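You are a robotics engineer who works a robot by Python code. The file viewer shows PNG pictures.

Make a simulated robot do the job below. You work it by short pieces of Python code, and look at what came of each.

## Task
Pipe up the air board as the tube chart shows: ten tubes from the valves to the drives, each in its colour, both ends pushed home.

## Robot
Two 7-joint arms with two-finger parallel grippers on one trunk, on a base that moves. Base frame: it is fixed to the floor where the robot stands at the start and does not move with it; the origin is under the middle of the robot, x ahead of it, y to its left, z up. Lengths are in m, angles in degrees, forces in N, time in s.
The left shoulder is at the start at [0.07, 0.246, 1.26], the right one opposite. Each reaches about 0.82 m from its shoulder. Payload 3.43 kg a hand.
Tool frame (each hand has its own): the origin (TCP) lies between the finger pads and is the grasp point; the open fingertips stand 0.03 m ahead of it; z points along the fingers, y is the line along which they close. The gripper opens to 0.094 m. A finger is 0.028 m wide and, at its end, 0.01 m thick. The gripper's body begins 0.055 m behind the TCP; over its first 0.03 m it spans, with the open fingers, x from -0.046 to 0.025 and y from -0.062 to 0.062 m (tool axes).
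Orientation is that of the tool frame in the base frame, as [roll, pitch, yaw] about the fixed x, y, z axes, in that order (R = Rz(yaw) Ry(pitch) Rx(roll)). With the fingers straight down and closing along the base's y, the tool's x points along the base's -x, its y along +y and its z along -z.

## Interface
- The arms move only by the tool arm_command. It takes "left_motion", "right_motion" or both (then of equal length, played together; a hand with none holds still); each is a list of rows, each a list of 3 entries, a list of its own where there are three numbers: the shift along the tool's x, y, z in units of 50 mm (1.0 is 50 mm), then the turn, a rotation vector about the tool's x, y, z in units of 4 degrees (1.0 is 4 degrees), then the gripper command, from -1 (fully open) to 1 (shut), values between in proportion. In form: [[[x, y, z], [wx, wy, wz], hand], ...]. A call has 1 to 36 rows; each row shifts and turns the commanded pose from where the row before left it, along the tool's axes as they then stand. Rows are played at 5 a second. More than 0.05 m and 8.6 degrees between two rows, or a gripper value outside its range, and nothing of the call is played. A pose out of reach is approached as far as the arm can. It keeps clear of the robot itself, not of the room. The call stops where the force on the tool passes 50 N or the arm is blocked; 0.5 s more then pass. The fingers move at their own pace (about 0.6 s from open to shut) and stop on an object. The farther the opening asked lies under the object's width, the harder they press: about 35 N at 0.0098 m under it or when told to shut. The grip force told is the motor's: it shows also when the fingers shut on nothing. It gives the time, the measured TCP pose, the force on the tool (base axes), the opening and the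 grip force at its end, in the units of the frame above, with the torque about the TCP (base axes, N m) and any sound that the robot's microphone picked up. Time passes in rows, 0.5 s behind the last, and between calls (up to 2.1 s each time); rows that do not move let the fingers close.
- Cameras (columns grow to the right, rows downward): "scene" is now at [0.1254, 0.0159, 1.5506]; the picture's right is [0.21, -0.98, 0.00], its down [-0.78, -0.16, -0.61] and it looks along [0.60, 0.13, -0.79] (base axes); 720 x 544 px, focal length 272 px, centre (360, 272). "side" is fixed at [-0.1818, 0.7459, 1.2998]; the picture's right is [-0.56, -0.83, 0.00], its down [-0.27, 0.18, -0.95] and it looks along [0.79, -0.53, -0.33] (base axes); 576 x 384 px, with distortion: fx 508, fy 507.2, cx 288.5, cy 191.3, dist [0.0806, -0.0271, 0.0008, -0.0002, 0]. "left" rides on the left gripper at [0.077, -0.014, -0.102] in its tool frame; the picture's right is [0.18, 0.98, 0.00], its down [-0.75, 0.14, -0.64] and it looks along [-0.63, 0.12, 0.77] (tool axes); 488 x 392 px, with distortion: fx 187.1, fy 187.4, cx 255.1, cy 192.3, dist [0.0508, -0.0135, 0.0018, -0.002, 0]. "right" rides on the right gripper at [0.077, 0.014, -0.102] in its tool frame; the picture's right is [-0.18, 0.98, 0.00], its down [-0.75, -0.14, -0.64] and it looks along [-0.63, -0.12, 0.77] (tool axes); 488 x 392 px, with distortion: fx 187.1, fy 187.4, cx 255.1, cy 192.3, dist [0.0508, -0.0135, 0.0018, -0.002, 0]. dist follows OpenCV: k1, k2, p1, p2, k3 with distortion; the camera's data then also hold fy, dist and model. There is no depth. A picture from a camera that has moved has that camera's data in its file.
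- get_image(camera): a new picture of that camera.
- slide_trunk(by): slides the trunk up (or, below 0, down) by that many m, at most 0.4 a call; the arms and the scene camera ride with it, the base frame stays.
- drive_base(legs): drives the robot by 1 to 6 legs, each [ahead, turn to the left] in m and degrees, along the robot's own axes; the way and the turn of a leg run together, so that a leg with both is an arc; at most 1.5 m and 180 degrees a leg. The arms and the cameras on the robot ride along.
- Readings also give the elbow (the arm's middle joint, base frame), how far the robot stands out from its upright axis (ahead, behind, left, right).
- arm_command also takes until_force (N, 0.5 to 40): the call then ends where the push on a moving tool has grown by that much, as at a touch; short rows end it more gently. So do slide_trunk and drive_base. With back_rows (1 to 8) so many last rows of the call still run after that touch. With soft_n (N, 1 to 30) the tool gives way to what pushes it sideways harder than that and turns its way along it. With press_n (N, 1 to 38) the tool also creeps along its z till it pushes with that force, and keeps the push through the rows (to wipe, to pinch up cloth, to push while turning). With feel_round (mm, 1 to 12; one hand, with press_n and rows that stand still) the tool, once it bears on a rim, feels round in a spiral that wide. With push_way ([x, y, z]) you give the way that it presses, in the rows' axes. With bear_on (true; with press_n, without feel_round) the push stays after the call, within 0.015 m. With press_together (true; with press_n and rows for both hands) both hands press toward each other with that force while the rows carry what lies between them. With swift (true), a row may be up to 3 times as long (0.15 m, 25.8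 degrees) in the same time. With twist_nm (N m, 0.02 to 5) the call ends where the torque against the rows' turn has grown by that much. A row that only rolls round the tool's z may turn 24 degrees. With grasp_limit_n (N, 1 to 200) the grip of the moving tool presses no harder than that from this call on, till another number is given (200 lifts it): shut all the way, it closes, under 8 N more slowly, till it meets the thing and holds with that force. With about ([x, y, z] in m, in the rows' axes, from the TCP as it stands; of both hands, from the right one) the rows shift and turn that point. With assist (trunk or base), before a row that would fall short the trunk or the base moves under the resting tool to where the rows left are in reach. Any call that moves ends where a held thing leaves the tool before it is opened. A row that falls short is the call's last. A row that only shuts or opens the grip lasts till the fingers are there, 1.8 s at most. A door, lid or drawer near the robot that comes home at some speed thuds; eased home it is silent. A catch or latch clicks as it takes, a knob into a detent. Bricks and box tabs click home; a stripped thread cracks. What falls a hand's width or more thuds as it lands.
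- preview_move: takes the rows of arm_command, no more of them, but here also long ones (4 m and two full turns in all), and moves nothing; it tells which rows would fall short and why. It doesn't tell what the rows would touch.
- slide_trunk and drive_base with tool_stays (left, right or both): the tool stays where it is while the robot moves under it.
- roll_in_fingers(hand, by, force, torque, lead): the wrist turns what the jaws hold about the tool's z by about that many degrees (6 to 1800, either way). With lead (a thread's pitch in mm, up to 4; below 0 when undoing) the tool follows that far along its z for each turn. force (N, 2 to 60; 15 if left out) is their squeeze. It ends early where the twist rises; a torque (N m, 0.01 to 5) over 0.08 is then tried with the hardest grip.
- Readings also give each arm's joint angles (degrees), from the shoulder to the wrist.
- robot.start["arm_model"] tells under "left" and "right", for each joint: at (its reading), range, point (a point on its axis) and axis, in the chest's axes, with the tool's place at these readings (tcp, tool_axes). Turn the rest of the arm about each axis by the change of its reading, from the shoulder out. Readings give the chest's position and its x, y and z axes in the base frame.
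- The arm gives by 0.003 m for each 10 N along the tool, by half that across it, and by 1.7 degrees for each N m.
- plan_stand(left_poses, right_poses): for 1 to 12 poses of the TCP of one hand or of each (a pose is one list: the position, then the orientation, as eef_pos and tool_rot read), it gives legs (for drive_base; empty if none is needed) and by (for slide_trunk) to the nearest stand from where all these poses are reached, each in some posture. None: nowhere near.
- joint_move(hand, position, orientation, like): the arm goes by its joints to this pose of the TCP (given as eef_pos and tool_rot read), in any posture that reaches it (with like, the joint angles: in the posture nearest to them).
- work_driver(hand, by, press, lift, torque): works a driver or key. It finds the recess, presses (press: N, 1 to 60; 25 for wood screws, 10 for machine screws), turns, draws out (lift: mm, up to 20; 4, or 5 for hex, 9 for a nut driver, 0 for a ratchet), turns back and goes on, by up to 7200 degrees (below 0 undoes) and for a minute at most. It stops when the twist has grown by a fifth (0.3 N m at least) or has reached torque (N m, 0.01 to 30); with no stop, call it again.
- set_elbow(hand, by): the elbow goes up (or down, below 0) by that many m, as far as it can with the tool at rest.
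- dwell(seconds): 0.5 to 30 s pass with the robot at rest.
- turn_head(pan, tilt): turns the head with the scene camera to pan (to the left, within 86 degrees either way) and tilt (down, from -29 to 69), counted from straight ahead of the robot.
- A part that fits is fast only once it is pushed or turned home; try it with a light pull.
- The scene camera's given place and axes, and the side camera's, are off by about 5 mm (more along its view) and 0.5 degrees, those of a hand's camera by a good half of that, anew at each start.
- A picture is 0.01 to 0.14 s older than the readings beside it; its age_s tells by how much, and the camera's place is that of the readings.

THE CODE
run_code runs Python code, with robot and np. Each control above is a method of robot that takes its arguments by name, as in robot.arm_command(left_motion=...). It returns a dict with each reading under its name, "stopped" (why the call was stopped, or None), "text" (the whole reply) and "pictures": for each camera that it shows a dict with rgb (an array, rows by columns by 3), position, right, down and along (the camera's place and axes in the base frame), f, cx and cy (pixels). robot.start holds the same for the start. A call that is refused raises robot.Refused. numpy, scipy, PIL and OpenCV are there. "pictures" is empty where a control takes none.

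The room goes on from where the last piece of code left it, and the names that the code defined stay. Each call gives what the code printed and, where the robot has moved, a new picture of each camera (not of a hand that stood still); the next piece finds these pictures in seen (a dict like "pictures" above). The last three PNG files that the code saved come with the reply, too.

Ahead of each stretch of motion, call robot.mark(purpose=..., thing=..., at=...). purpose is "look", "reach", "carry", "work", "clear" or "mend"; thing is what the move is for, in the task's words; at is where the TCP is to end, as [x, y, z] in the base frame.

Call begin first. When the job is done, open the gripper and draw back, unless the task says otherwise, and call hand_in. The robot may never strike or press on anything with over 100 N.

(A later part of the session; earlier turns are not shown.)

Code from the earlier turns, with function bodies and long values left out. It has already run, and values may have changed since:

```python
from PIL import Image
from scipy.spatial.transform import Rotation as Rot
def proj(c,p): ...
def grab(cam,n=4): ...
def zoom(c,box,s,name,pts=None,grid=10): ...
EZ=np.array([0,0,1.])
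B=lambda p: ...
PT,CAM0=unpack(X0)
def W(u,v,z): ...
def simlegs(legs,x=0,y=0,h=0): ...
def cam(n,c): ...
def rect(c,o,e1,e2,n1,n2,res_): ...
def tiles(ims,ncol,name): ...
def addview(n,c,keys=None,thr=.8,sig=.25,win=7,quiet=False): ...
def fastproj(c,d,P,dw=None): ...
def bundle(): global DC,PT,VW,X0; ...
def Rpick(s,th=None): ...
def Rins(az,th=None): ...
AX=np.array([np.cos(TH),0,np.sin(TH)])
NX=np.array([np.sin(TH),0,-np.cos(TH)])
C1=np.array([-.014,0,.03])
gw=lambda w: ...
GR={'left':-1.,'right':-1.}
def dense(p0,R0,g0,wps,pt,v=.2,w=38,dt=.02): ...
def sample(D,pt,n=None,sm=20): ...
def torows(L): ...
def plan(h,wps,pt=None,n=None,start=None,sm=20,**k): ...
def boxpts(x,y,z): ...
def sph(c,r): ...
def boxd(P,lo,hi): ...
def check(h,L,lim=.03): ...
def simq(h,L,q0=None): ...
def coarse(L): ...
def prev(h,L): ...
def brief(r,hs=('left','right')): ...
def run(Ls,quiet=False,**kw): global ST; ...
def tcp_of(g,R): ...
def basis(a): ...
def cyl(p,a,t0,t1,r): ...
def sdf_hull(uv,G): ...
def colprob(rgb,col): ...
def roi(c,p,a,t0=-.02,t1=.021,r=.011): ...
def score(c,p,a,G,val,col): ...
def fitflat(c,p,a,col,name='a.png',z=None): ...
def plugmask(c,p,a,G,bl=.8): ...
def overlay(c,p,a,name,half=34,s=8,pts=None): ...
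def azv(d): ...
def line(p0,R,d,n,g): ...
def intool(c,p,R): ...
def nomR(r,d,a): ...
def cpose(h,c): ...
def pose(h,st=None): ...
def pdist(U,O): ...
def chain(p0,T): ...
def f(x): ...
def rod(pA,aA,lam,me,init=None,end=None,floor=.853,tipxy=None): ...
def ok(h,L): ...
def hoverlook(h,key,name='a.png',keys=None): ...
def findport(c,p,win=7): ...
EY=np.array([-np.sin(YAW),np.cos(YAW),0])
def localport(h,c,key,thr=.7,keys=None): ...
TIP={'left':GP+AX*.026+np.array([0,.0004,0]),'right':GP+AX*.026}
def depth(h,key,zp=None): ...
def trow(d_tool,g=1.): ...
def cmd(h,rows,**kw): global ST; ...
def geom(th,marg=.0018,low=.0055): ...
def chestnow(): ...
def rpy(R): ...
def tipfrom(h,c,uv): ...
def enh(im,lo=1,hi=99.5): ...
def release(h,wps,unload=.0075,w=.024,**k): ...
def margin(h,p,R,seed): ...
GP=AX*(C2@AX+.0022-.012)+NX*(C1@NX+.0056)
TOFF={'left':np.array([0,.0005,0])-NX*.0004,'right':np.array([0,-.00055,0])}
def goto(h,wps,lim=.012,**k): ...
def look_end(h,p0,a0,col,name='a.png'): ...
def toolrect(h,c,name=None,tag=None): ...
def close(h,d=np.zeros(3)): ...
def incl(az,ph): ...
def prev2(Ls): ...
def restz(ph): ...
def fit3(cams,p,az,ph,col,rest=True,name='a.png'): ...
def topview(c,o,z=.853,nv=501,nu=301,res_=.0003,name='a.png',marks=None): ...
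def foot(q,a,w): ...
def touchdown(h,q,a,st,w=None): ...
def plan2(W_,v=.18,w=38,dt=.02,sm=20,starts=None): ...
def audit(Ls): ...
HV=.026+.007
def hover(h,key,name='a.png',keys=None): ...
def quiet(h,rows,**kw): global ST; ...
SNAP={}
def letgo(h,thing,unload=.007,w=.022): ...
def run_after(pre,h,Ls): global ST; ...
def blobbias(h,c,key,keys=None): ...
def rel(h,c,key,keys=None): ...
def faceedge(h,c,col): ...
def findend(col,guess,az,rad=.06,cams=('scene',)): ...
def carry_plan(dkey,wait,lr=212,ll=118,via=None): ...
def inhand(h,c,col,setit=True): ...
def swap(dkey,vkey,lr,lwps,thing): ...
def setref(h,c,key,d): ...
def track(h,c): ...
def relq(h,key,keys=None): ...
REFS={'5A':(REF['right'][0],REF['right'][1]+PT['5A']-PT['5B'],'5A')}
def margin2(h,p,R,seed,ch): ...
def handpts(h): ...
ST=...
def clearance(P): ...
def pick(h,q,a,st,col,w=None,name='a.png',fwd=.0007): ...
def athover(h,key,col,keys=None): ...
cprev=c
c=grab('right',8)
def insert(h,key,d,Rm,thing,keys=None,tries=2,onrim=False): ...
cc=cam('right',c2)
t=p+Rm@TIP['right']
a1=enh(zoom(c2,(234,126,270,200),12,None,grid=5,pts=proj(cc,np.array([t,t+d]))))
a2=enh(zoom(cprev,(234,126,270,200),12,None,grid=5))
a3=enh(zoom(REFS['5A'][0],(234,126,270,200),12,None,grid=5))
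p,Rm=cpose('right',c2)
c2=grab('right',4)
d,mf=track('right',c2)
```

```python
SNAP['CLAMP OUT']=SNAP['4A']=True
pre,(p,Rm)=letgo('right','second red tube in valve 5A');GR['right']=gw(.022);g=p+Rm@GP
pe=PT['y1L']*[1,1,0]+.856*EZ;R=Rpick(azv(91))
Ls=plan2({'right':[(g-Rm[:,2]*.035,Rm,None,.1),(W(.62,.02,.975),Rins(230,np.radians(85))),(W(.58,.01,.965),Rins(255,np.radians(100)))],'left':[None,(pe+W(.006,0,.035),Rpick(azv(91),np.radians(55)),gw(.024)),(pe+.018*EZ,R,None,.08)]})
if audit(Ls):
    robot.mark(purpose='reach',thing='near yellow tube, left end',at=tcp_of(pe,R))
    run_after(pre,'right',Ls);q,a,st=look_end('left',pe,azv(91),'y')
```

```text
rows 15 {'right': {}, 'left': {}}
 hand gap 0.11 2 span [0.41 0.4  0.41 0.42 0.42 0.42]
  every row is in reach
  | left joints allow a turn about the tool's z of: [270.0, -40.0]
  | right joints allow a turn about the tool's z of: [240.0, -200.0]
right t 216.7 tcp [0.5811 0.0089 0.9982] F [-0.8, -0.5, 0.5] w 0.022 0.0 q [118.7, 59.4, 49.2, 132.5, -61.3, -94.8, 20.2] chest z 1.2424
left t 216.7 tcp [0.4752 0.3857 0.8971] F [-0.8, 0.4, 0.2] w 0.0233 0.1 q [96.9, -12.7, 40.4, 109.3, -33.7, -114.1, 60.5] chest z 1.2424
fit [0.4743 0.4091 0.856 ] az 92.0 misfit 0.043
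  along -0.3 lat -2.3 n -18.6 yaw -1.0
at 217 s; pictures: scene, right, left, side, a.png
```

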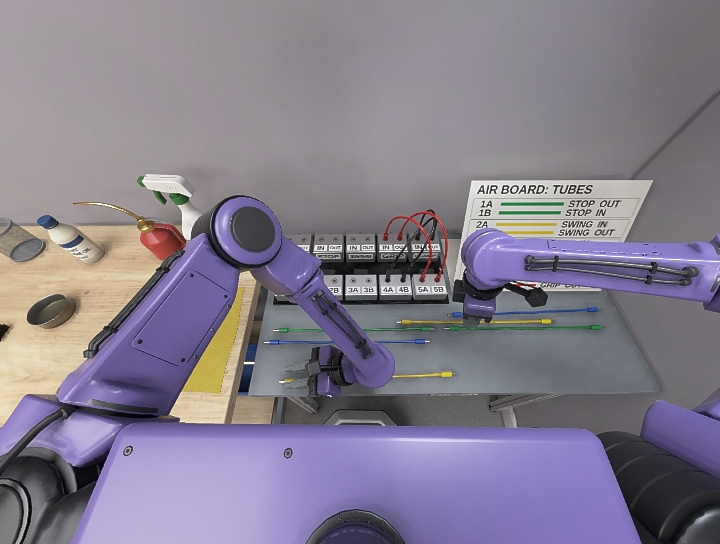

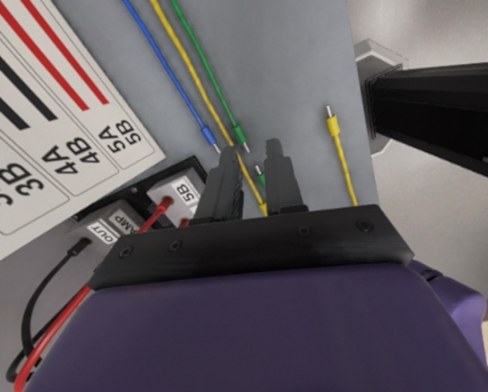

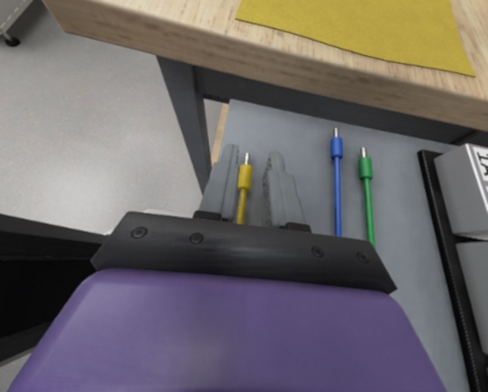

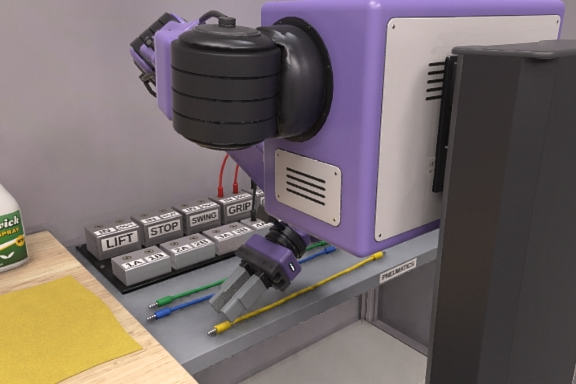

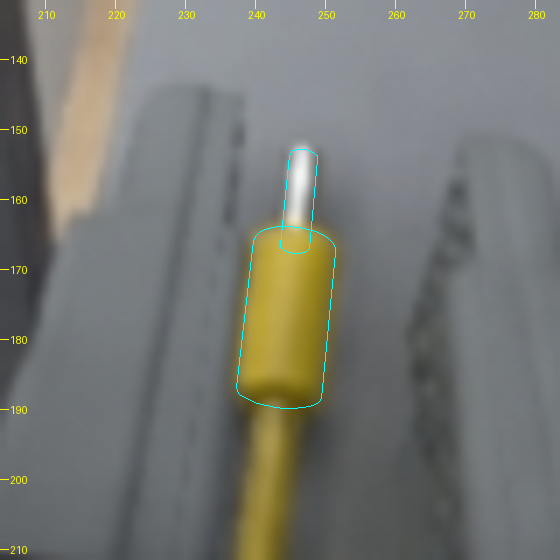

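```python
def stage_left(gl,azl,peR,azR,col,wR=.022,mid=None):
    p,Rm=pose('left');g=p+Rm@GP;peR=peR*[1,1,0]+.856*EZ
    Ls=plan2({'left':[(g+.012*EZ-.003*EY,Rm,1.,.08),((g+gl)/2+.012*EZ,Rpick(incl(azl,28))),(gl,Rpick(incl(azl,52))),None],
     'right':[None,(mid if mid is not None else peR+W(.04,-.015,.095),Rpick(azv(265),np.radians(20)),gw(wR)),(peR+W(.01,-.003,.06),Rpick(azv(azR),np.radians(38))),(peR+.02*EZ,Rpick(azv(azR)),None,.08)]})
    robot.mark(purpose='reach',thing=col+' tube, right end',at=tcp_of(peR,Rpick(azv(azR))))
    if not audit(Ls): return None
    run(Ls);return look_end('right',peR,azv(azR),col[0],name='b.png')
if pick('left',q,a,st,'y'):
    r_=stage_left(W(.488,.387,.884),90,PT['y1R'],271,'yellow')
```

```text
touched corner z 0.8509 0.8505 F [0.4, 1.5, 1.8] q [92.1, -11.3, 40.2, 106.6, -35.2, -116.6, 62.9] []
fit [0.4725 0.4104 0.8565] az 92.3 misfit 0.048
  along 0.3 lat 0.3 yaw -0.2
  | left joints allow a turn about the tool's z of: [270.0, -50.0]
left t 220.0 tcp [0.4744 0.3875 0.8771] F [-0.6, 0.1, 0.6] w 0.011 35.3 q [92.1, -11.3, 40.1, 106.7, -35.3, -116.4, 63.0] chest z 1.2402
  face 1.4
rows 13 {'left': {'table': (0.016, 0)}, 'right': {}}
 hand gap 0.049 13 span [0.43 0.41 0.38 0.35 0.35]
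  every row is in reach
  | left joints allow a turn about the tool's z of: [180.0, -130.0]
  | right joints allow a turn about the tool's z of: [60.0, -260.0]
left t 223.2 tcp [0.4879 0.3896 0.916 ] F [0.4, -0.7, -0.7] w 0.011 34.7 q [97.3, 40.6, 53.9, 142.0, -83.8, -89.1, 40.8] chest z 1.2347
right t 223.2 tcp [0.487  0.0669 0.8986] F [1.2, -0.4, -0.2] w 0.022 0.1 q [101.5, -8.4, 37.6, 116.4, -40.7, -110.9, 56.7] chest z 1.2347
  err mm [ 0.0039 -0.0567 -0.0245] deg [0.24 0.   0.01]
  err mm [0.0773 2.3431 1.1761] deg [ 0.28  0.04 -0.32]
fit [0.4868 0.037  0.856 ] az -90.1 misfit 0.048
  along 6.7 lat -0.2 n -21.0 yaw 0.8
at 223 s; pictures: scene, right, left, side, a.png, b.png
```

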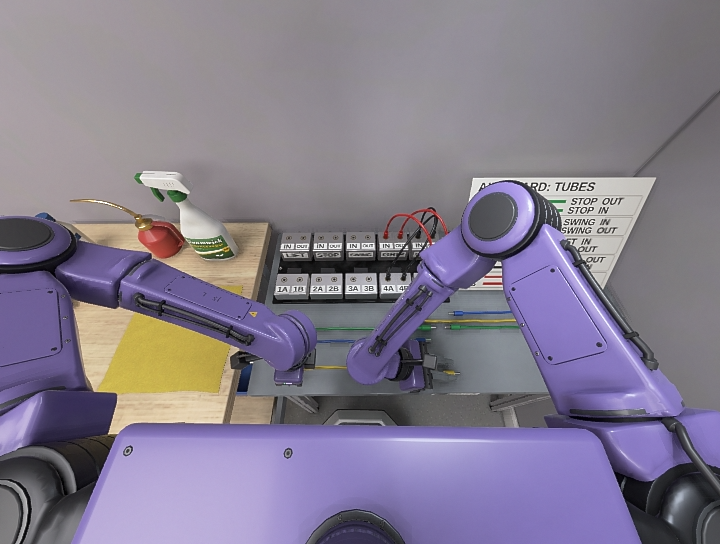

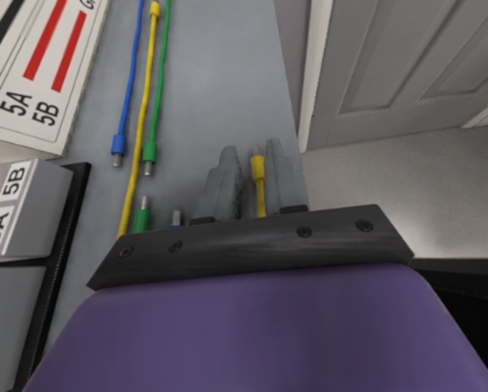

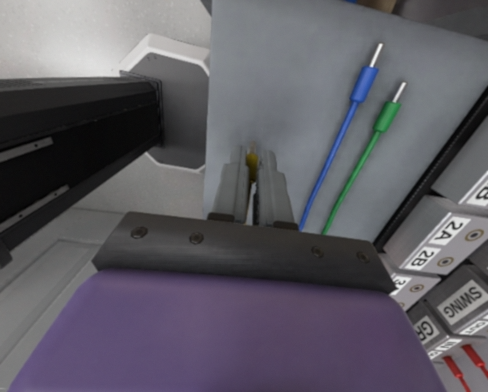

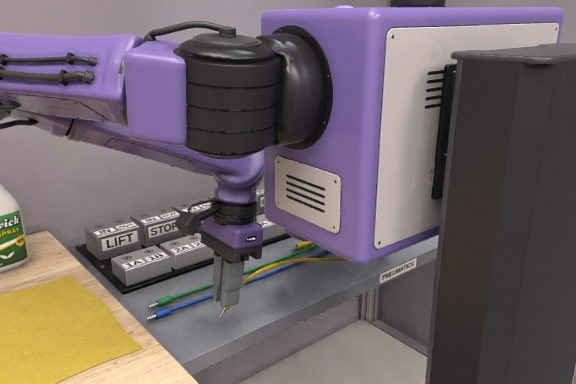

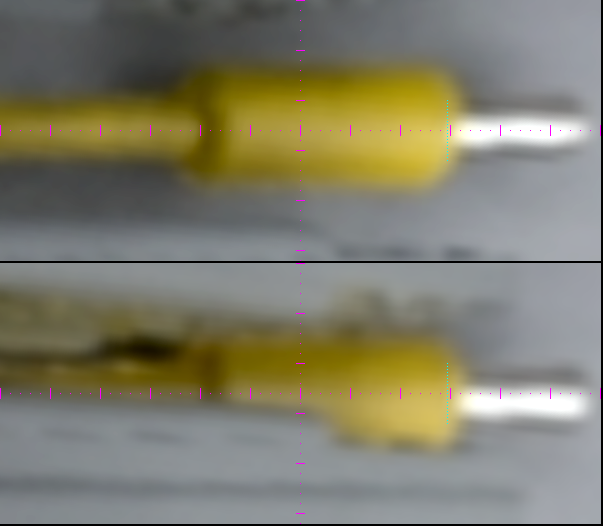

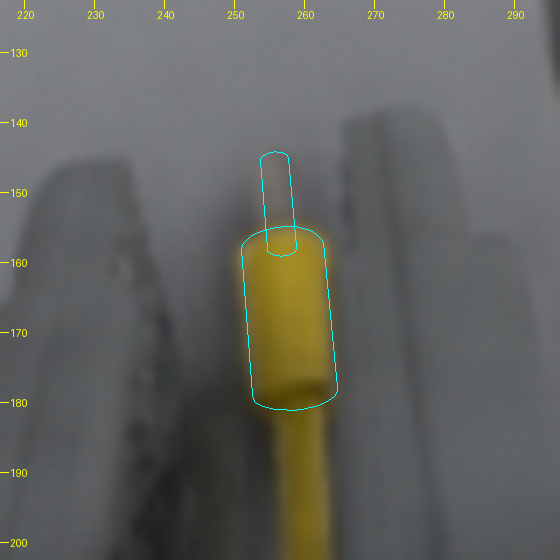

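```python
TOFF['left']=np.array([0,.00025,0])-NX*.0002
def carry(dkey,wait,lr,col,ll=118,l2=None,l3=None,r2=None,r3=None,keys=None):
    pd_,b,gl,Rl,gr,Rr=carry_plan(dkey,None);bl,br=B(gl),B(gr);flat='left' if abs((Rl@AX)[2])<.3 else 'right'
    Ls=plan2({'left':[(gl+.025*EZ-.008*EY,Rl,1.,.08),(l2,Rins(95,np.radians(85 if flat=='left' else 75))),(l3,Rins(110)),(pd_+azv(ll-20)*.035+EZ*.095,Rins(ll)),(pd_+EZ*.054,Rins(ll),1.,.1),(pd_+EZ*(HV+.003),Rins(ll),1.,.05)],
      'right':[(gr+.025*EZ+.008*EY,Rr,1.,.08),(r2,Rins(258,np.radians(80 if flat=='left' else 88))),(r3,Rins(235)),(wait+EZ*.005,Rins(lr)),(wait,Rins(lr)),None]})
    if not audit(Ls): return None
    robot.mark(purpose='carry',thing=col+' tube to '+dkey,at=tcp_of(pd_+.012*EZ,Rins(ll)))
    run(Ls);return athover('left',dkey,col[0],keys)
q,a,st=r_
if pick('right',q,a,st,'y',name='b.png'):
    r_=carry('SWING OUT',W(.635,.215,.99),215,'yellow',l2=W(.60,.375,.955),l3=W(.73,.36,1.0),r2=W(.56,.09,.945),r3=W(.60,.15,.985))
```

```text
touched corner z 0.8498 0.8508 F [-0.7, -0.3, 0.3] q [98.1, -8.9, 34.5, 113.7, -43.5, -109.1, 56.0] []
fit [0.4875 0.035  0.8554] az -90.3 misfit 0.078
  along -1.7 lat -0.0 yaw 0.5
  | right joints allow a turn about the tool's z of: [60.0, -260.0]
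right t 226.6 tcp [0.4872 0.0586 0.8768] F [0.7, 0.7, 1.6] w 0.0109 35.0 q [98.1, -9.1, 34.6, 113.6, -43.3, -109.2, 56.0] chest z 1.2347
  face -0.9
rows 26 {'left': {}, 'right': {'table': (0.017, 0)}}
 hand gap 0.045 3 span [0.35 0.34 0.32 0.3  0.28 0.25 0.22 0.22 0.23]
  every row is in reach
  | left joints allow a turn about the tool's z of: [180.0, -240.0]
  | right joints allow a turn about the tool's z of: [80.0, -330.0]
left t 232.2 tcp [0.8478 0.2386 0.9672] F [0.1, -0.2, 0.0] w 0.011 34.5 q [91.6, 19.1, 69.1, 72.4, -62.7, -48.3, -0.6] chest z 1.2392
right t 232.2 tcp [0.6182 0.2039 1.0139] F [0.8, 0.0, 0.4] w 0.0109 35.4 q [104.5, 40.5, 65.2, 135.6, -104.0, -68.0, 88.7] chest z 1.2392
  err mm [-0.0204 -0.4443 -0.4762] deg [ 0.03 -0.31 -0.2 ]
  err mm [1.7403 0.3934 0.8761] deg [-0.14  0.17 -0.03]
  in hand: face 0.9 lat -0.4
  blob bias mm [-0.0072  0.0234 -0.0314]
  ports used ['STOP OUT', 'SWING IN'] shift [-0.2163 -0.926   0.3199] res 0.3
  port minus tip (u,v,z) mm [-0.6  -0.38 -9.11]  lateral -0.75  toward camera -0.05
at 233 s; pictures: scene, right, left, side, b.png, a.png
```

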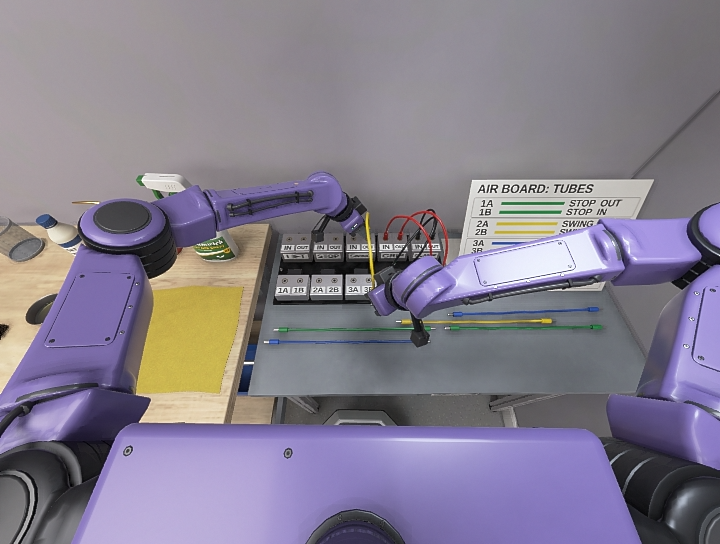

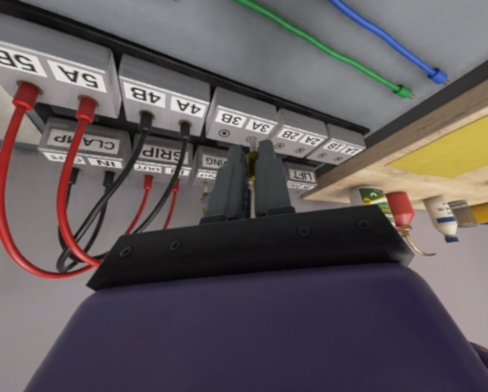

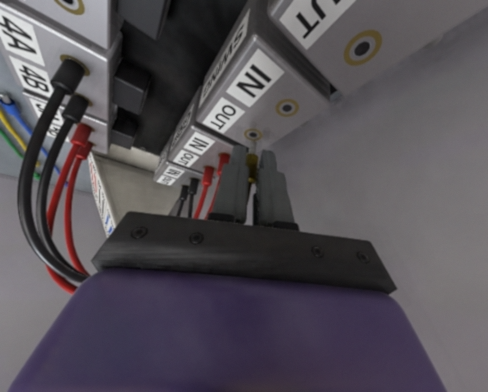

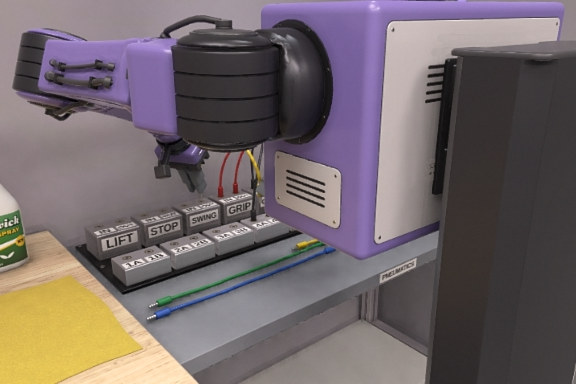

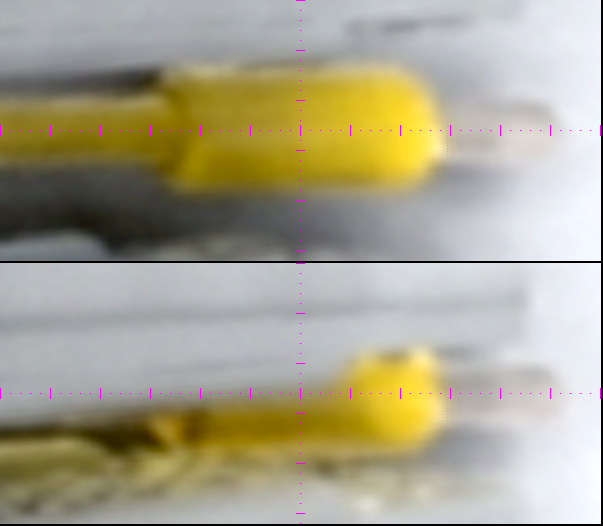

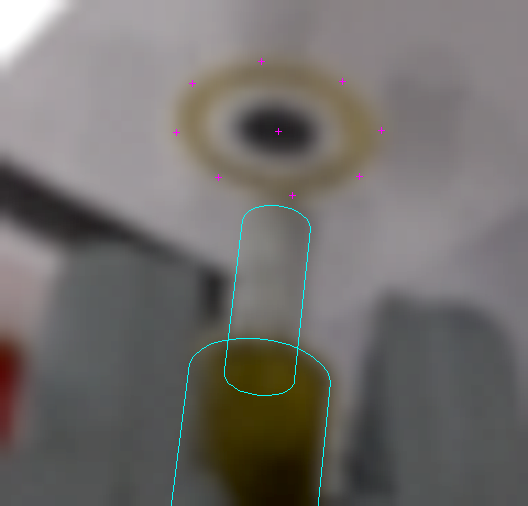

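```python
g=globals()
cs=grab('scene',3); zoom(cs,(200,130,560,420),3,'a.png',grid=0)
cl=grab('left',3); zoom(cl,(0,0,488,392),2,'b.png',grid=0)
Image.fromarray(grab('side',3)['rgb']).resize((1152,768)).save('c.png')
print(HV,SNAP)
```

```text
0.033 {'CLAMP IN': True, '4B': True, 'GRIP OUT': True, '5B': True, 'GRIP IN': True, '5A': True, 'CLAMP OUT': True, '4A': True}
at 233 s; pictures: a.png, b.png, c.png
```

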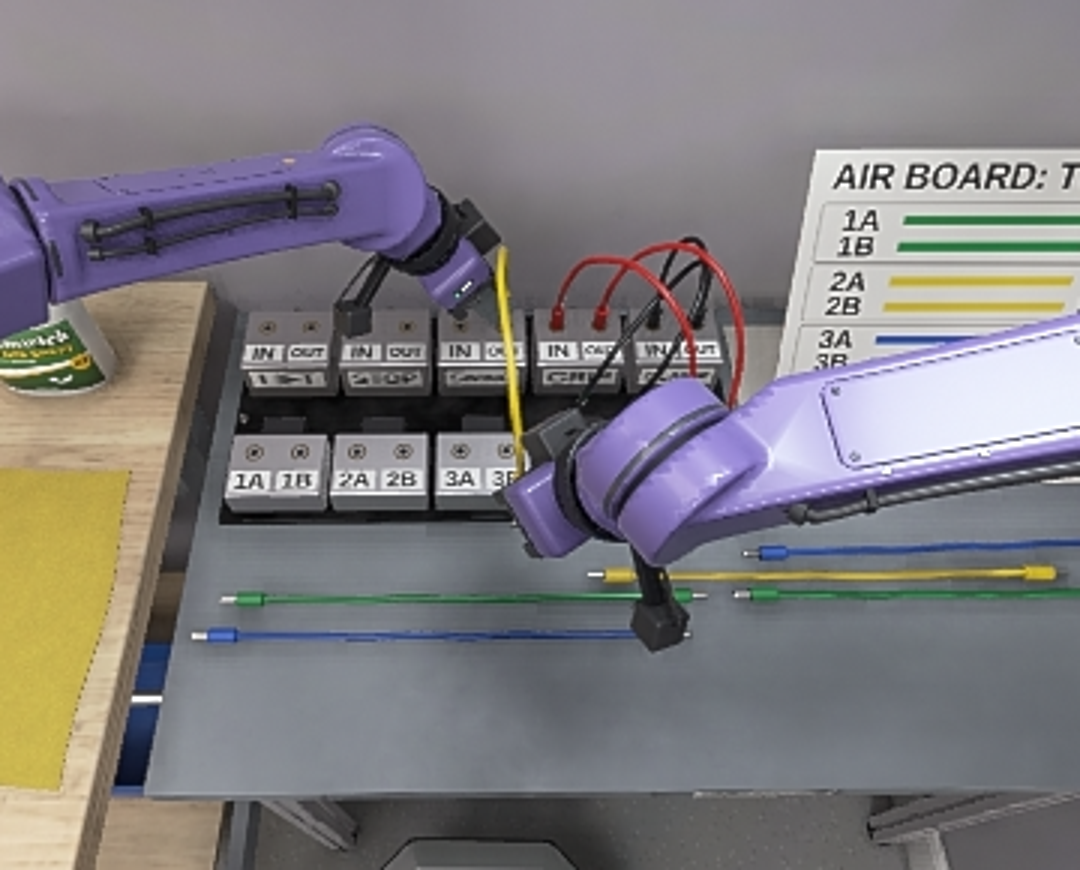

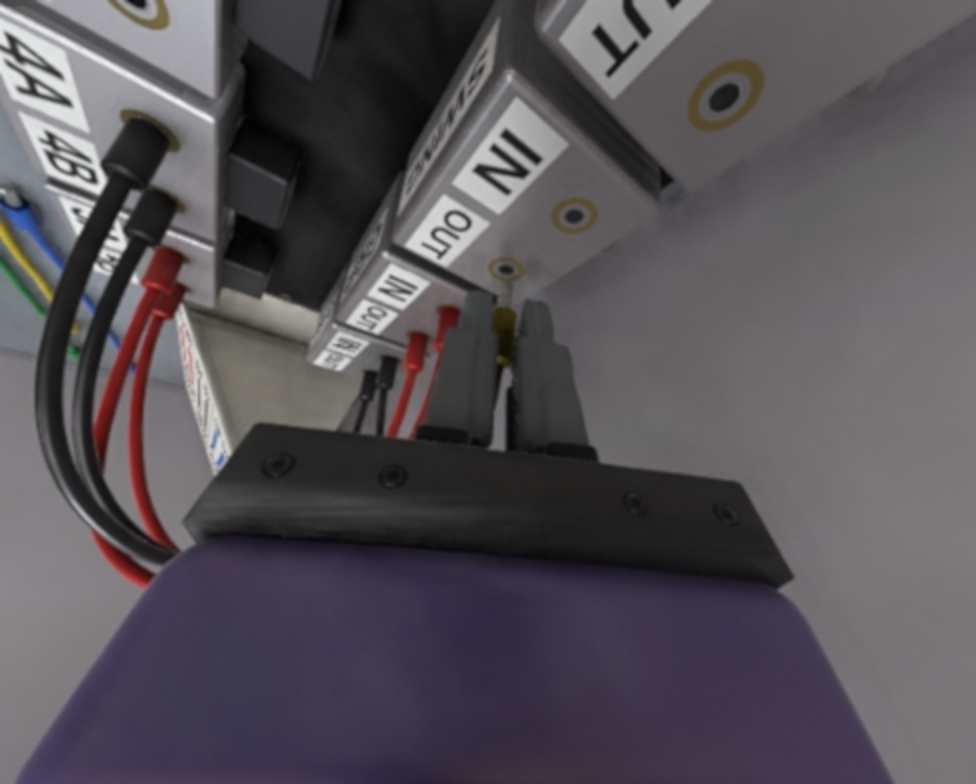

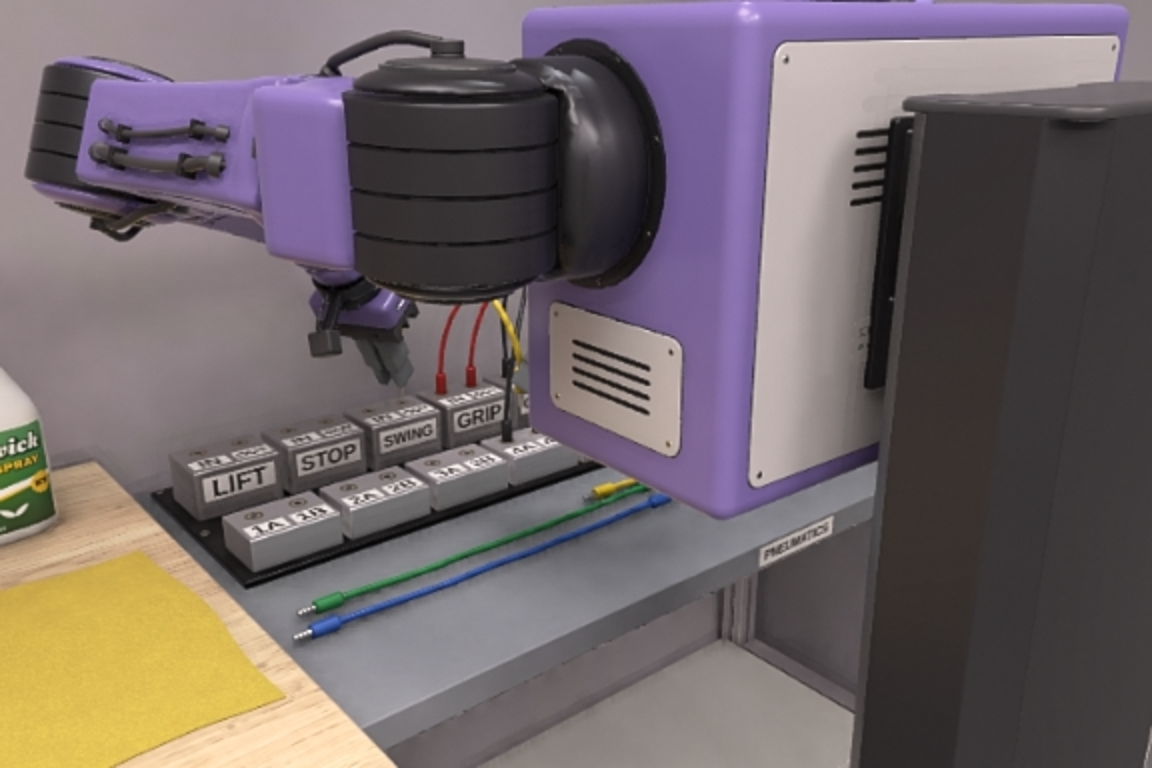

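```python
c,d,Rm=r_
ok_=insert('left','SWING OUT',d,Rm,'yellow tube into SWING OUT');print(ok_)
_=hover('left','SWING OUT')
```

```text
left done F [0.5, 0.7, -0.7] []
ports used ['STOP OUT', 'SWING IN']   lateral 0.63  toward camera 0.78 z -3.94
  tracked: lateral 0.64 toward camera 0.8 z -3.81 n 8504 misfit 0.12
   left done F [3.1, -2.9, 4.0] []
ports used ['STOP OUT', 'SWING IN']   lateral 0.08  toward camera 0.88 z 7.39
  tracked: lateral 0.16 toward camera 0.85 z 7.41 n 7398 misfit 0.14
   left done F [1.2, -0.4, 19.1] ['heard: snap']
ports used ['STOP OUT', 'SWING IN']   lateral 0.14  toward camera 0.92 z 14.47
  tracked: lateral 0.25 toward camera 0.82 z 14.31 n 6647 misfit 0.17
True
  ports used ['STOP OUT', 'SWING IN'] shift [-0.0936 -0.9673  0.7408] res 0.5
  port minus tip (u,v,z) mm [-0.4   0.84 14.49]  lateral 0.14  toward camera 0.93
at 240 s; pictures: scene, left, side, a.png
```

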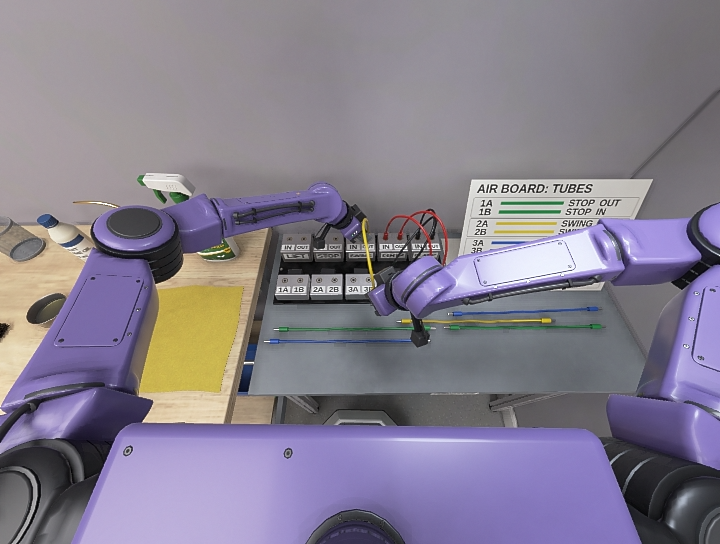

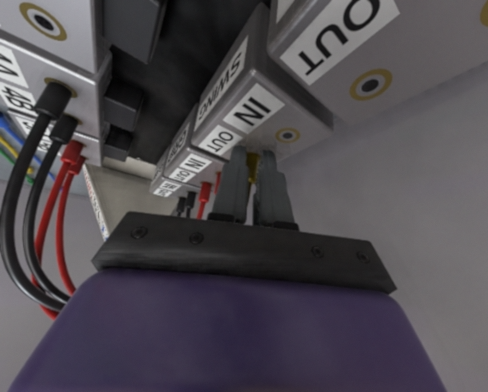

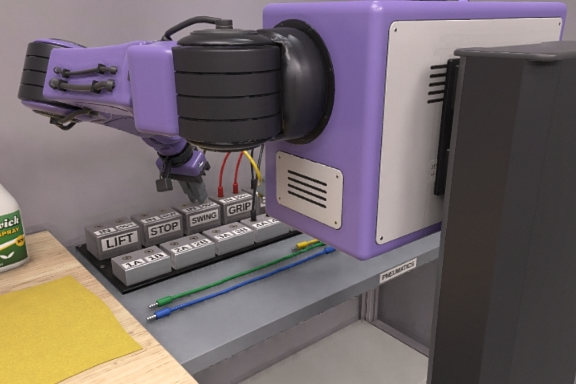

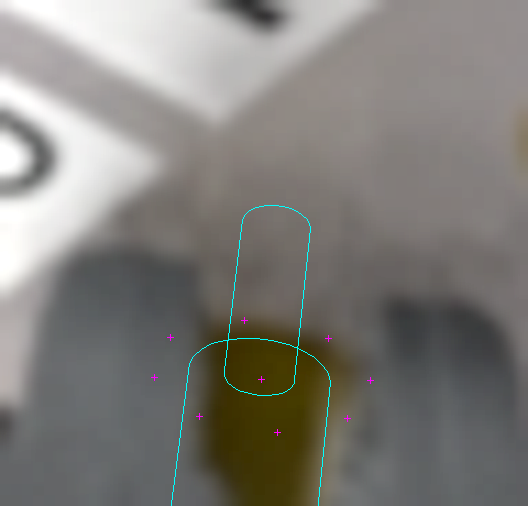

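```python
if swap('SWING OUT','2B',200,[(W(.835,.33,1.0),Rins(115)),(W(.75,.43,1.01),Rins(105)),(W(.70,.46,1.0),Rins(100,np.radians(75))),None],'yellow tube'):
    r_=athover('right','2B','y')
```

```text
rows 15 {'left': {}, 'right': {}}
 hand gap 0.097 11 span [0.23 0.22 0.22 0.15 0.15 0.17]
  every row is in reach
STOPPED: stopped in row 2 (left hand): the force on the tool passed its limit at 61 N (the readings are from after the stop); the commanded pose is now the measured one
  | left joints allow a turn about the tool's z of: [170.0, -240.0]
  | right joints allow a turn about the tool's z of: [80.0, -330.0]
  | stops so far: 1, the hardest at 61 N
  | stopped in row 2 (left hand): the force on the tool passed its limit at 61 N (the readings are from after the stop); the commanded pose is now the measured one
left t 244.8 tcp [0.8469 0.2409 0.9431] F [-2.7, -0.8, 3.0] w 0.0191 0.1 q [89.4, 18.5, 67.6, 71.1, -63.3, -44.8, -2.7] chest z 1.2404
right t 244.8 tcp [0.6194 0.2047 1.0157] F [0.1, 1.0, 0.1] w 0.0109 35.3 q [104.5, 40.5, 65.2, 135.6, -103.9, -68.0, 88.6] chest z 1.2404
  in hand: face -1.3 lat -0.5
  blob bias mm [ 0.3275 -0.8792 -0.4333]
  ports used [] shift [0. 0. 0.] res None
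  port minus tip (u,v,z) mm [ 92.04  99.41 -77.38]  lateral 28.82  toward camera -132.31
at 247 s; hardest force stop 61 N; pictures: scene, left, side, a.png
```

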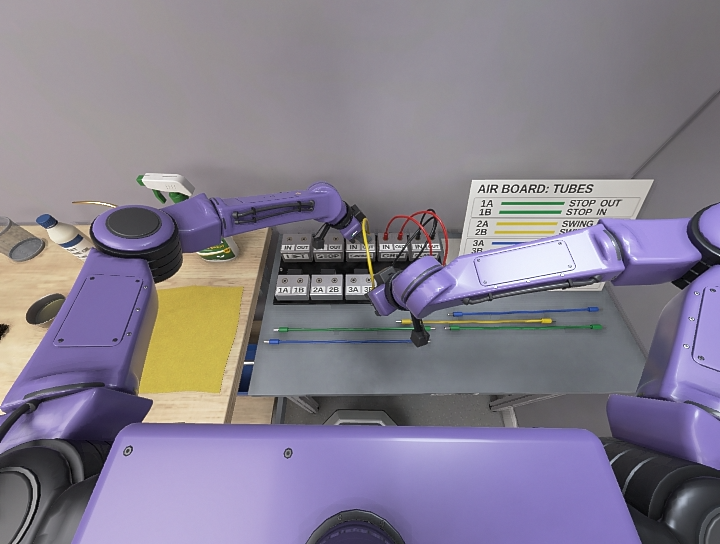

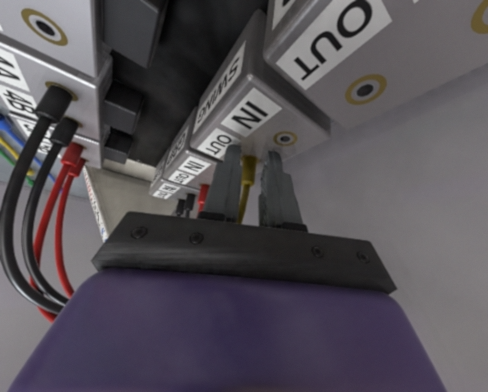

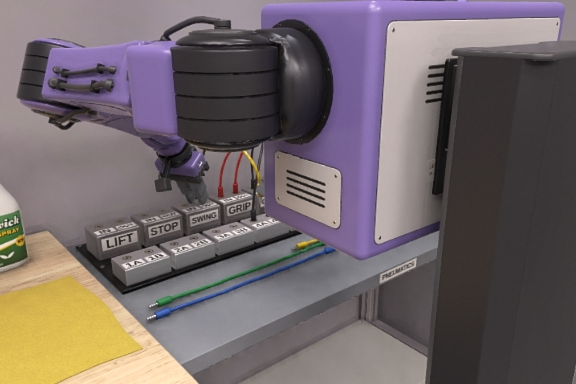

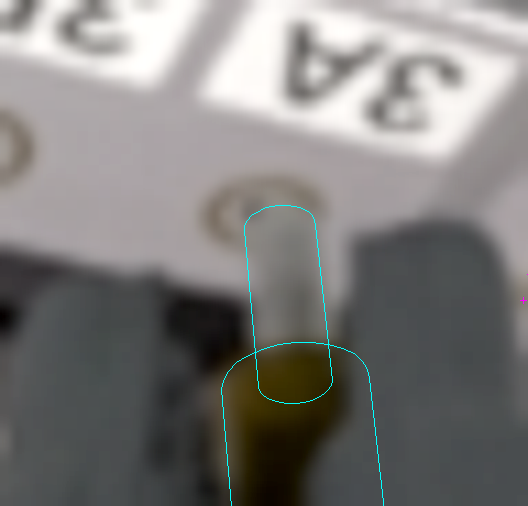

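```python
print(ST['text'])
c=grab('left',5);cc=cam('left',c);p,Rm=cpose('left',c)
print('GP',B(p+Rm@GP),'port',B(PT['SWING OUT']),'corner',B(p+Rm@C1), C1, 'Rm err',np.degrees(Rot.from_matrix(Rm@Rins(118).T).as_rotvec()))
enh(zoom(cc,(195,120,315,230),8,None,grid=0)).save('a.png')
cs=grab('side',5);enh(zoom(cs,(150,130,280,240),8,None,grid=0)).save('b.png')
cs=grab('scene',5);enh(zoom(cs,(310,180,420,290),8,None,grid=0)).save('c.png')
print(GR,TIP)
```

```text
clock: 244.8
left_eef_pos: [0.818, 0.3258, 0.9431]
left_tool_rot: [-180.0, 30.7, 123.9]
left_force: [-2.7, -0.8, 3.0]
left_wrist_torque: [-0.04, 0.01, 0.01]
left_gripper_width: 0.0191
left_finger_force: 0.1
left_joint angles: [89.4, 18.5, 67.6, 71.1, -63.3, -44.8, -2.7]
left_elbow: [0.5271, 0.6142, 1.2247]
right_eef_pos: [0.5954, 0.2666, 1.0157]
right_tool_rot: [180.0, 29.7, -139.1]
right_force: [0.1, 1.0, 0.1]
right_wrist_torque: [0.0, 0.01, -0.04]
right_gripper_width: 0.0109
right_finger_force: 35.3
right_joint angles: [104.5, 40.5, 65.2, 135.6, -103.9, -68.0, 88.6]
right_elbow: [0.5366, -0.1136, 1.2878]
left joints allow a turn about the tool's z of: [170.0, -240.0]
right joints allow a turn about the tool's z of: [80.0, -330.0]
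trunk travel left (down, up): [-0.82, 0.02]
robot x, y, heading: [0.2047, 0.271, 4.6]
stands out: [0.657, 0.272, 0.391, 0.487]
chest position: [0.2006, 0.2736, 1.2404]
chest axes: [[0.9967, 0.081, 0.0], [-0.081, 0.9967, 0.0], [0.0, 0.0, 1.0]]
head pan, tilt: [0.0, 58.0]
stops so far: 1, the hardest at 61 N
stopped in row 2 (left hand): the force on the tool passed its limit at 61 N (the readings are from after the stop); the commanded pose is now the measured one
GP [0.8571 0.222  0.9201] port [0.8574 0.22   0.9093] corner [0.8598 0.2171 0.9244] [-0.014  0.     0.03 ] Rm err [-0.5974 -0.3537  0.1117]
{'left': 0.5319148936170213, 'right': 1.0} {'left': array([0.006 , 0.0001, 0.0538]), 'right': array([ 0.005 , -0.0006,  0.0518])}
at 254 s; pictures: a.png, b.png, c.png
```

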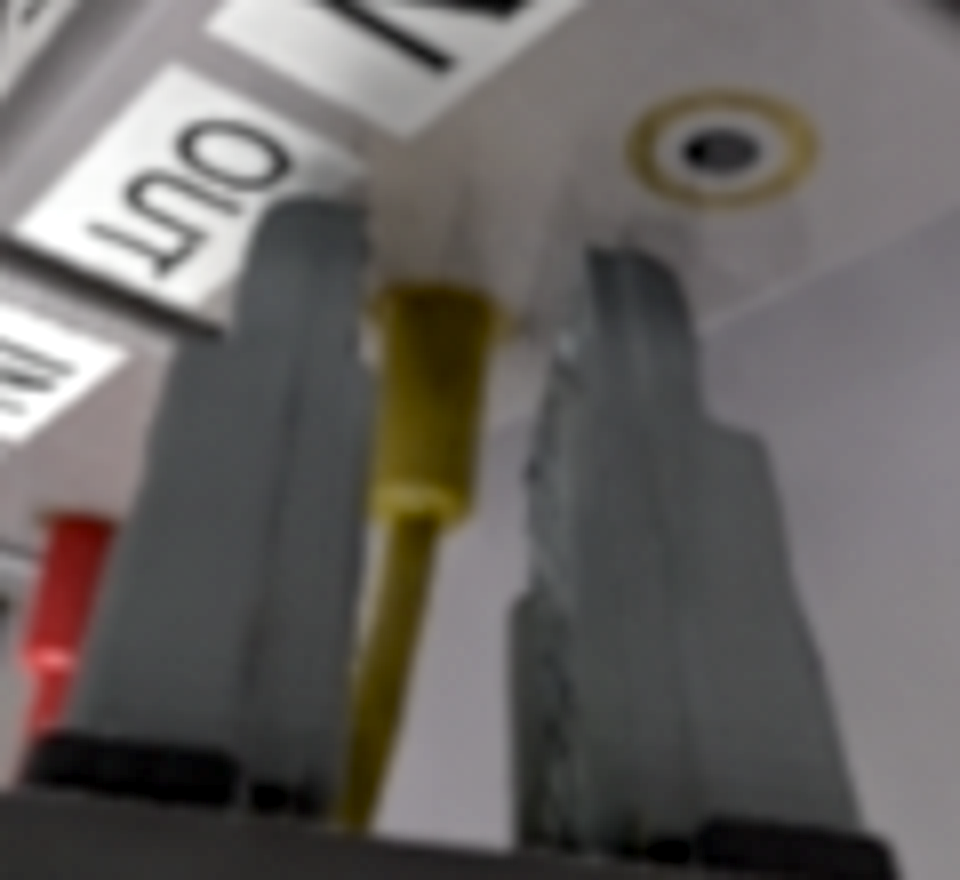

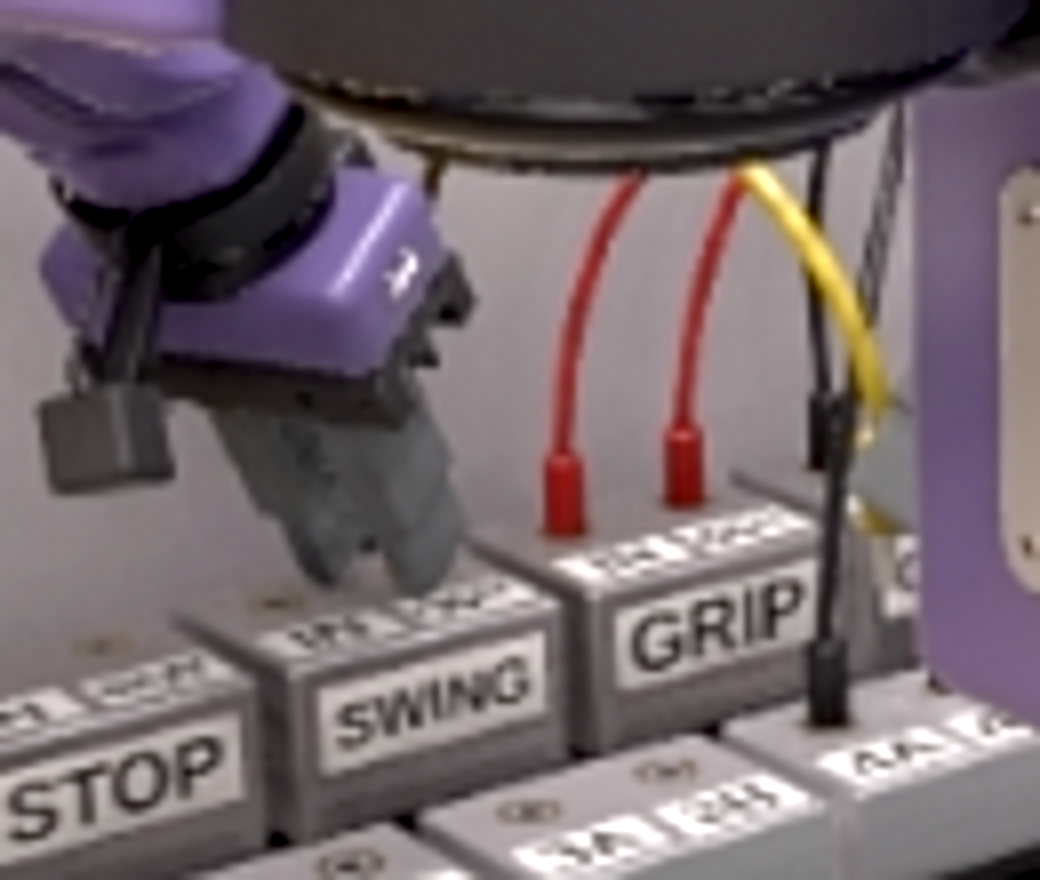

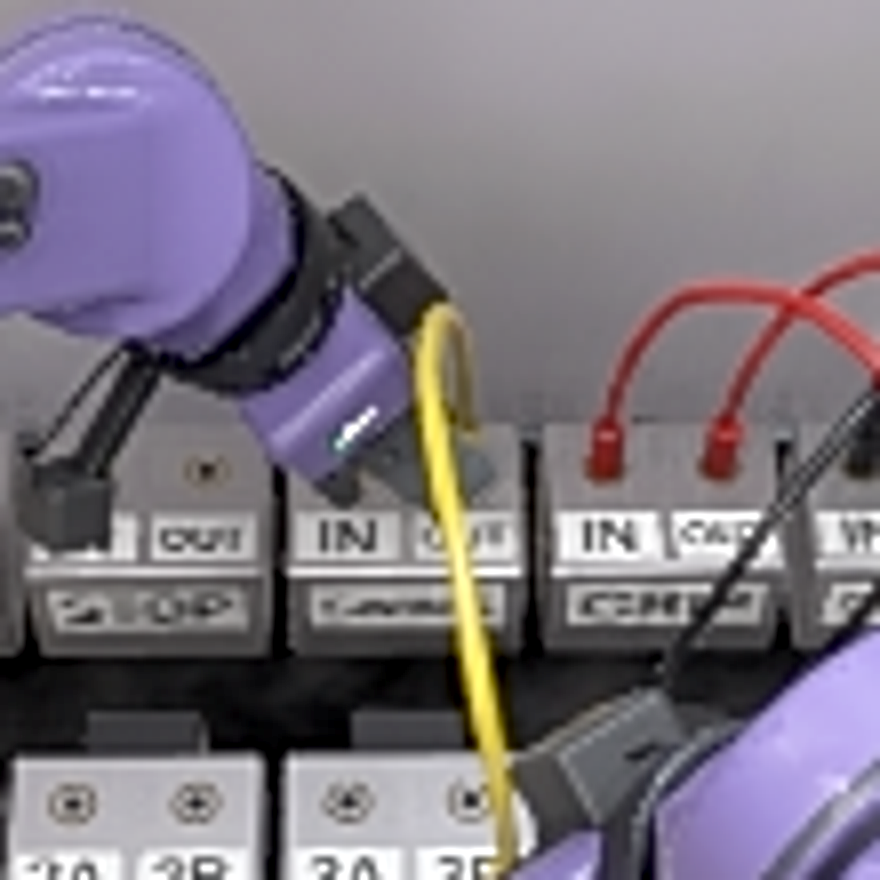

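```python
def letgo(h,thing,unload=.007,w=.022):
    p,Rm=pose(h);robot.mark(purpose='clear',thing=thing,at=(p-Rm[:,2]*.04).round(3).tolist())
    return [trow(-AX*unload,1.),trow(np.zeros(3),1.),trow(np.zeros(3),1.),trow(np.zeros(3),gw(w))],(p,Rm)
p,Rm=pose('left');g_=p+Rm@GP;pv=PT['2B'];lr=200;Ri=Rins(lr);GR['left']=gw(.022)
Ls=plan2({'left':[(g_-Rm[:,2]*.03+EY*.005,Rm,None,.1),(W(.835,.33,1.0),Rins(115)),(W(.75,.43,1.01),Rins(105)),(W(.70,.46,1.0),Rins(100,np.radians(75))),None],
 'right':[None,None,(pv+azv(lr)*.012+EZ*.075,Ri),(pv+EZ*.05,Ri,1.,.1),(pv+EZ*(HV+.002),Ri,1.,.05)]})
if audit(Ls):
    robot.mark(purpose='carry',thing='yellow tube to 2B',at=tcp_of(pv+.012*EZ,Ri))
    run(Ls)
    if not ST['stopped']: r_=athover('right','2B','y')
```

```text
rows 15 {'left': {}, 'right': {}}
 hand gap 0.097 11 span [0.23 0.22 0.22 0.15 0.15 0.17]
  every row is in reach
  | left joints allow a turn about the tool's z of: [160.0, -280.0]
  | right joints allow a turn about the tool's z of: [70.0, -280.0]
  | stops so far: 1, the hardest at 61 N
left t 260.9 tcp [0.6992 0.4743 1.0269] F [0.0, 0.3, -0.6] w 0.0216 0.1 q [107.1, 66.1, 65.5, 114.5, -56.4, -78.5, -12.3] chest z 1.2405
right t 260.9 tcp [0.707  0.3078 0.9489] F [-0.2, -0.2, -0.5] w 0.0109 35.1 q [93.3, 11.0, 66.3, 101.5, -104.9, -70.0, 103.2] chest z 1.2405
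  err mm [ 1.003   0.2972 -0.5913] deg [-0.25 -0.16  0.27]
  err mm [0.2303 1.3929 1.1891] deg [-0.12 -0.05  0.09]
  in hand: face -1.2 lat -0.6
  blob bias mm [ 0.0104 -0.0065  0.0108]
  ports used ['1A', '1B', '2A', '2B', '3A', '3B'] shift [ 1.6758  0.6907 -0.478 ] res 0.6
  port minus tip (u,v,z) mm [  1.22  -0.04 -12.35]  lateral -0.42  toward camera -1.13
at 261 s; pictures: scene, right, left, side, a.png
```

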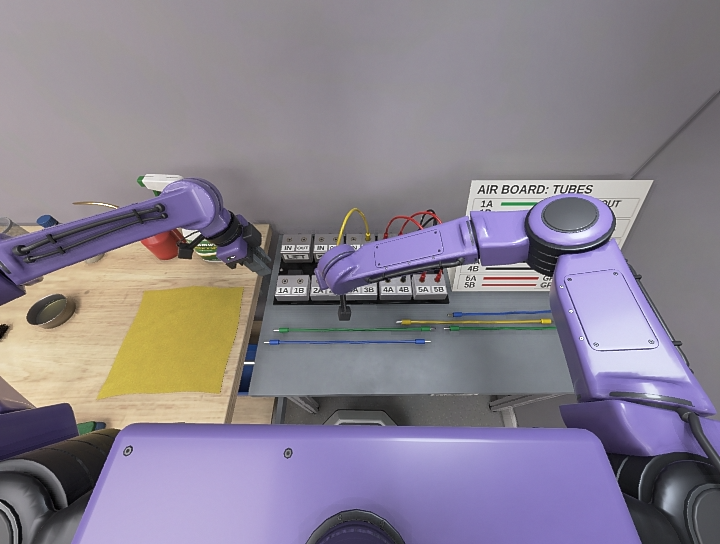

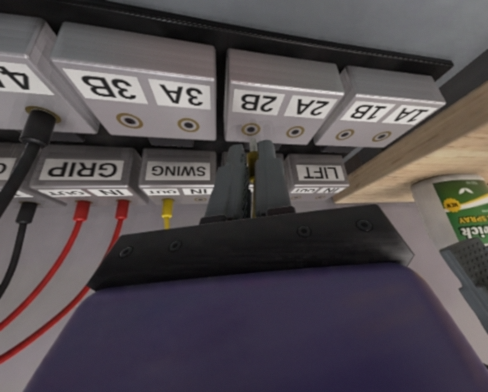

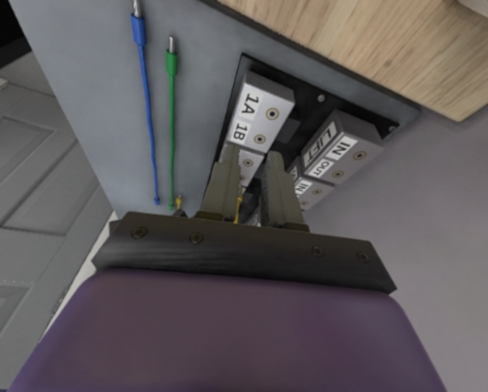

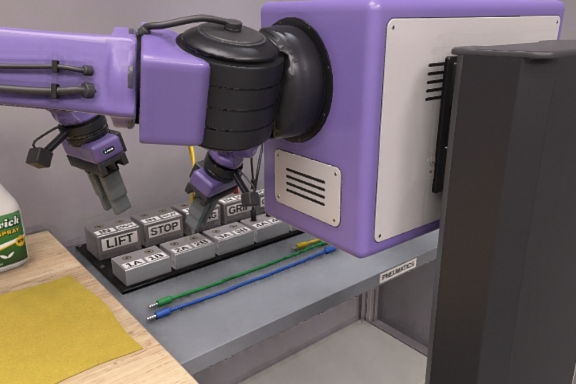

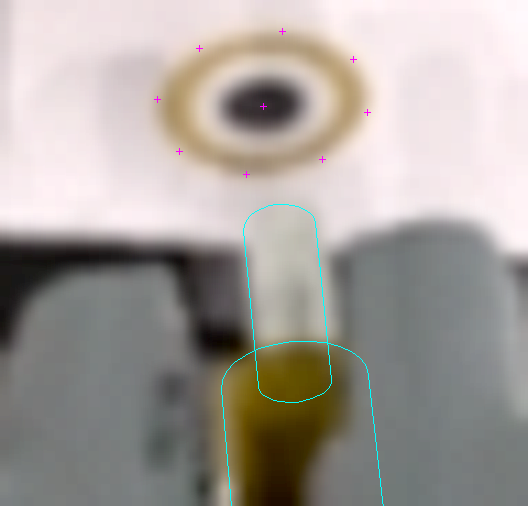

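```python
c,d,Rm=r_
ok_=insert('right','2B',d,Rm,'yellow tube into 2B');print(ok_)
_=hover('right','2B')
```

```text
right done F [-0.1, -0.4, 0.1] []
ports used ['1A', '1B', '2A', '3A', '3B']   lateral 0.34  toward camera 0.42 z -3.97
  tracked: lateral 0.27 toward camera 0.43 z -4.0 n 11971 misfit 0.13
   right stop F [-0.8, -3.1, -1.5] []
ports used ['1A', '1B', '2A', '3A', '3B']   lateral 0.22  toward camera -0.99 z 0.89
  tracked: lateral 0.13 toward camera -0.98 z 0.85 n 11100 misfit 0.14
  tip model moved 1.12
   right done F [-3.3, -4.3, 6.4] []
ports used ['1A', '1B', '2A', '3A', '3B']   lateral 0.25  toward camera -1.16 z 6.7
  tracked: lateral 0.1 toward camera -1.16 z 6.65 n 10723 misfit 0.18
   right done F [-5.3, -6.0, 19.7] ['heard: snap']
ports used ['1A', '1B', '2A', '3A', '3B']   lateral 0.17  toward camera -1.23 z 12.62
  tracked: lateral 0.15 toward camera -1.19 z 12.69 n 10231 misfit 0.19
True
  ports used ['1A', '1B', '2A', '3A', '3B'] shift [2.0787 0.9867 0.2031] res 0.5
  port minus tip (u,v,z) mm [ 1.07  0.59 12.65]  lateral 0.19  toward camera -1.21
at 267 s; pictures: scene, right, side, a.png
```

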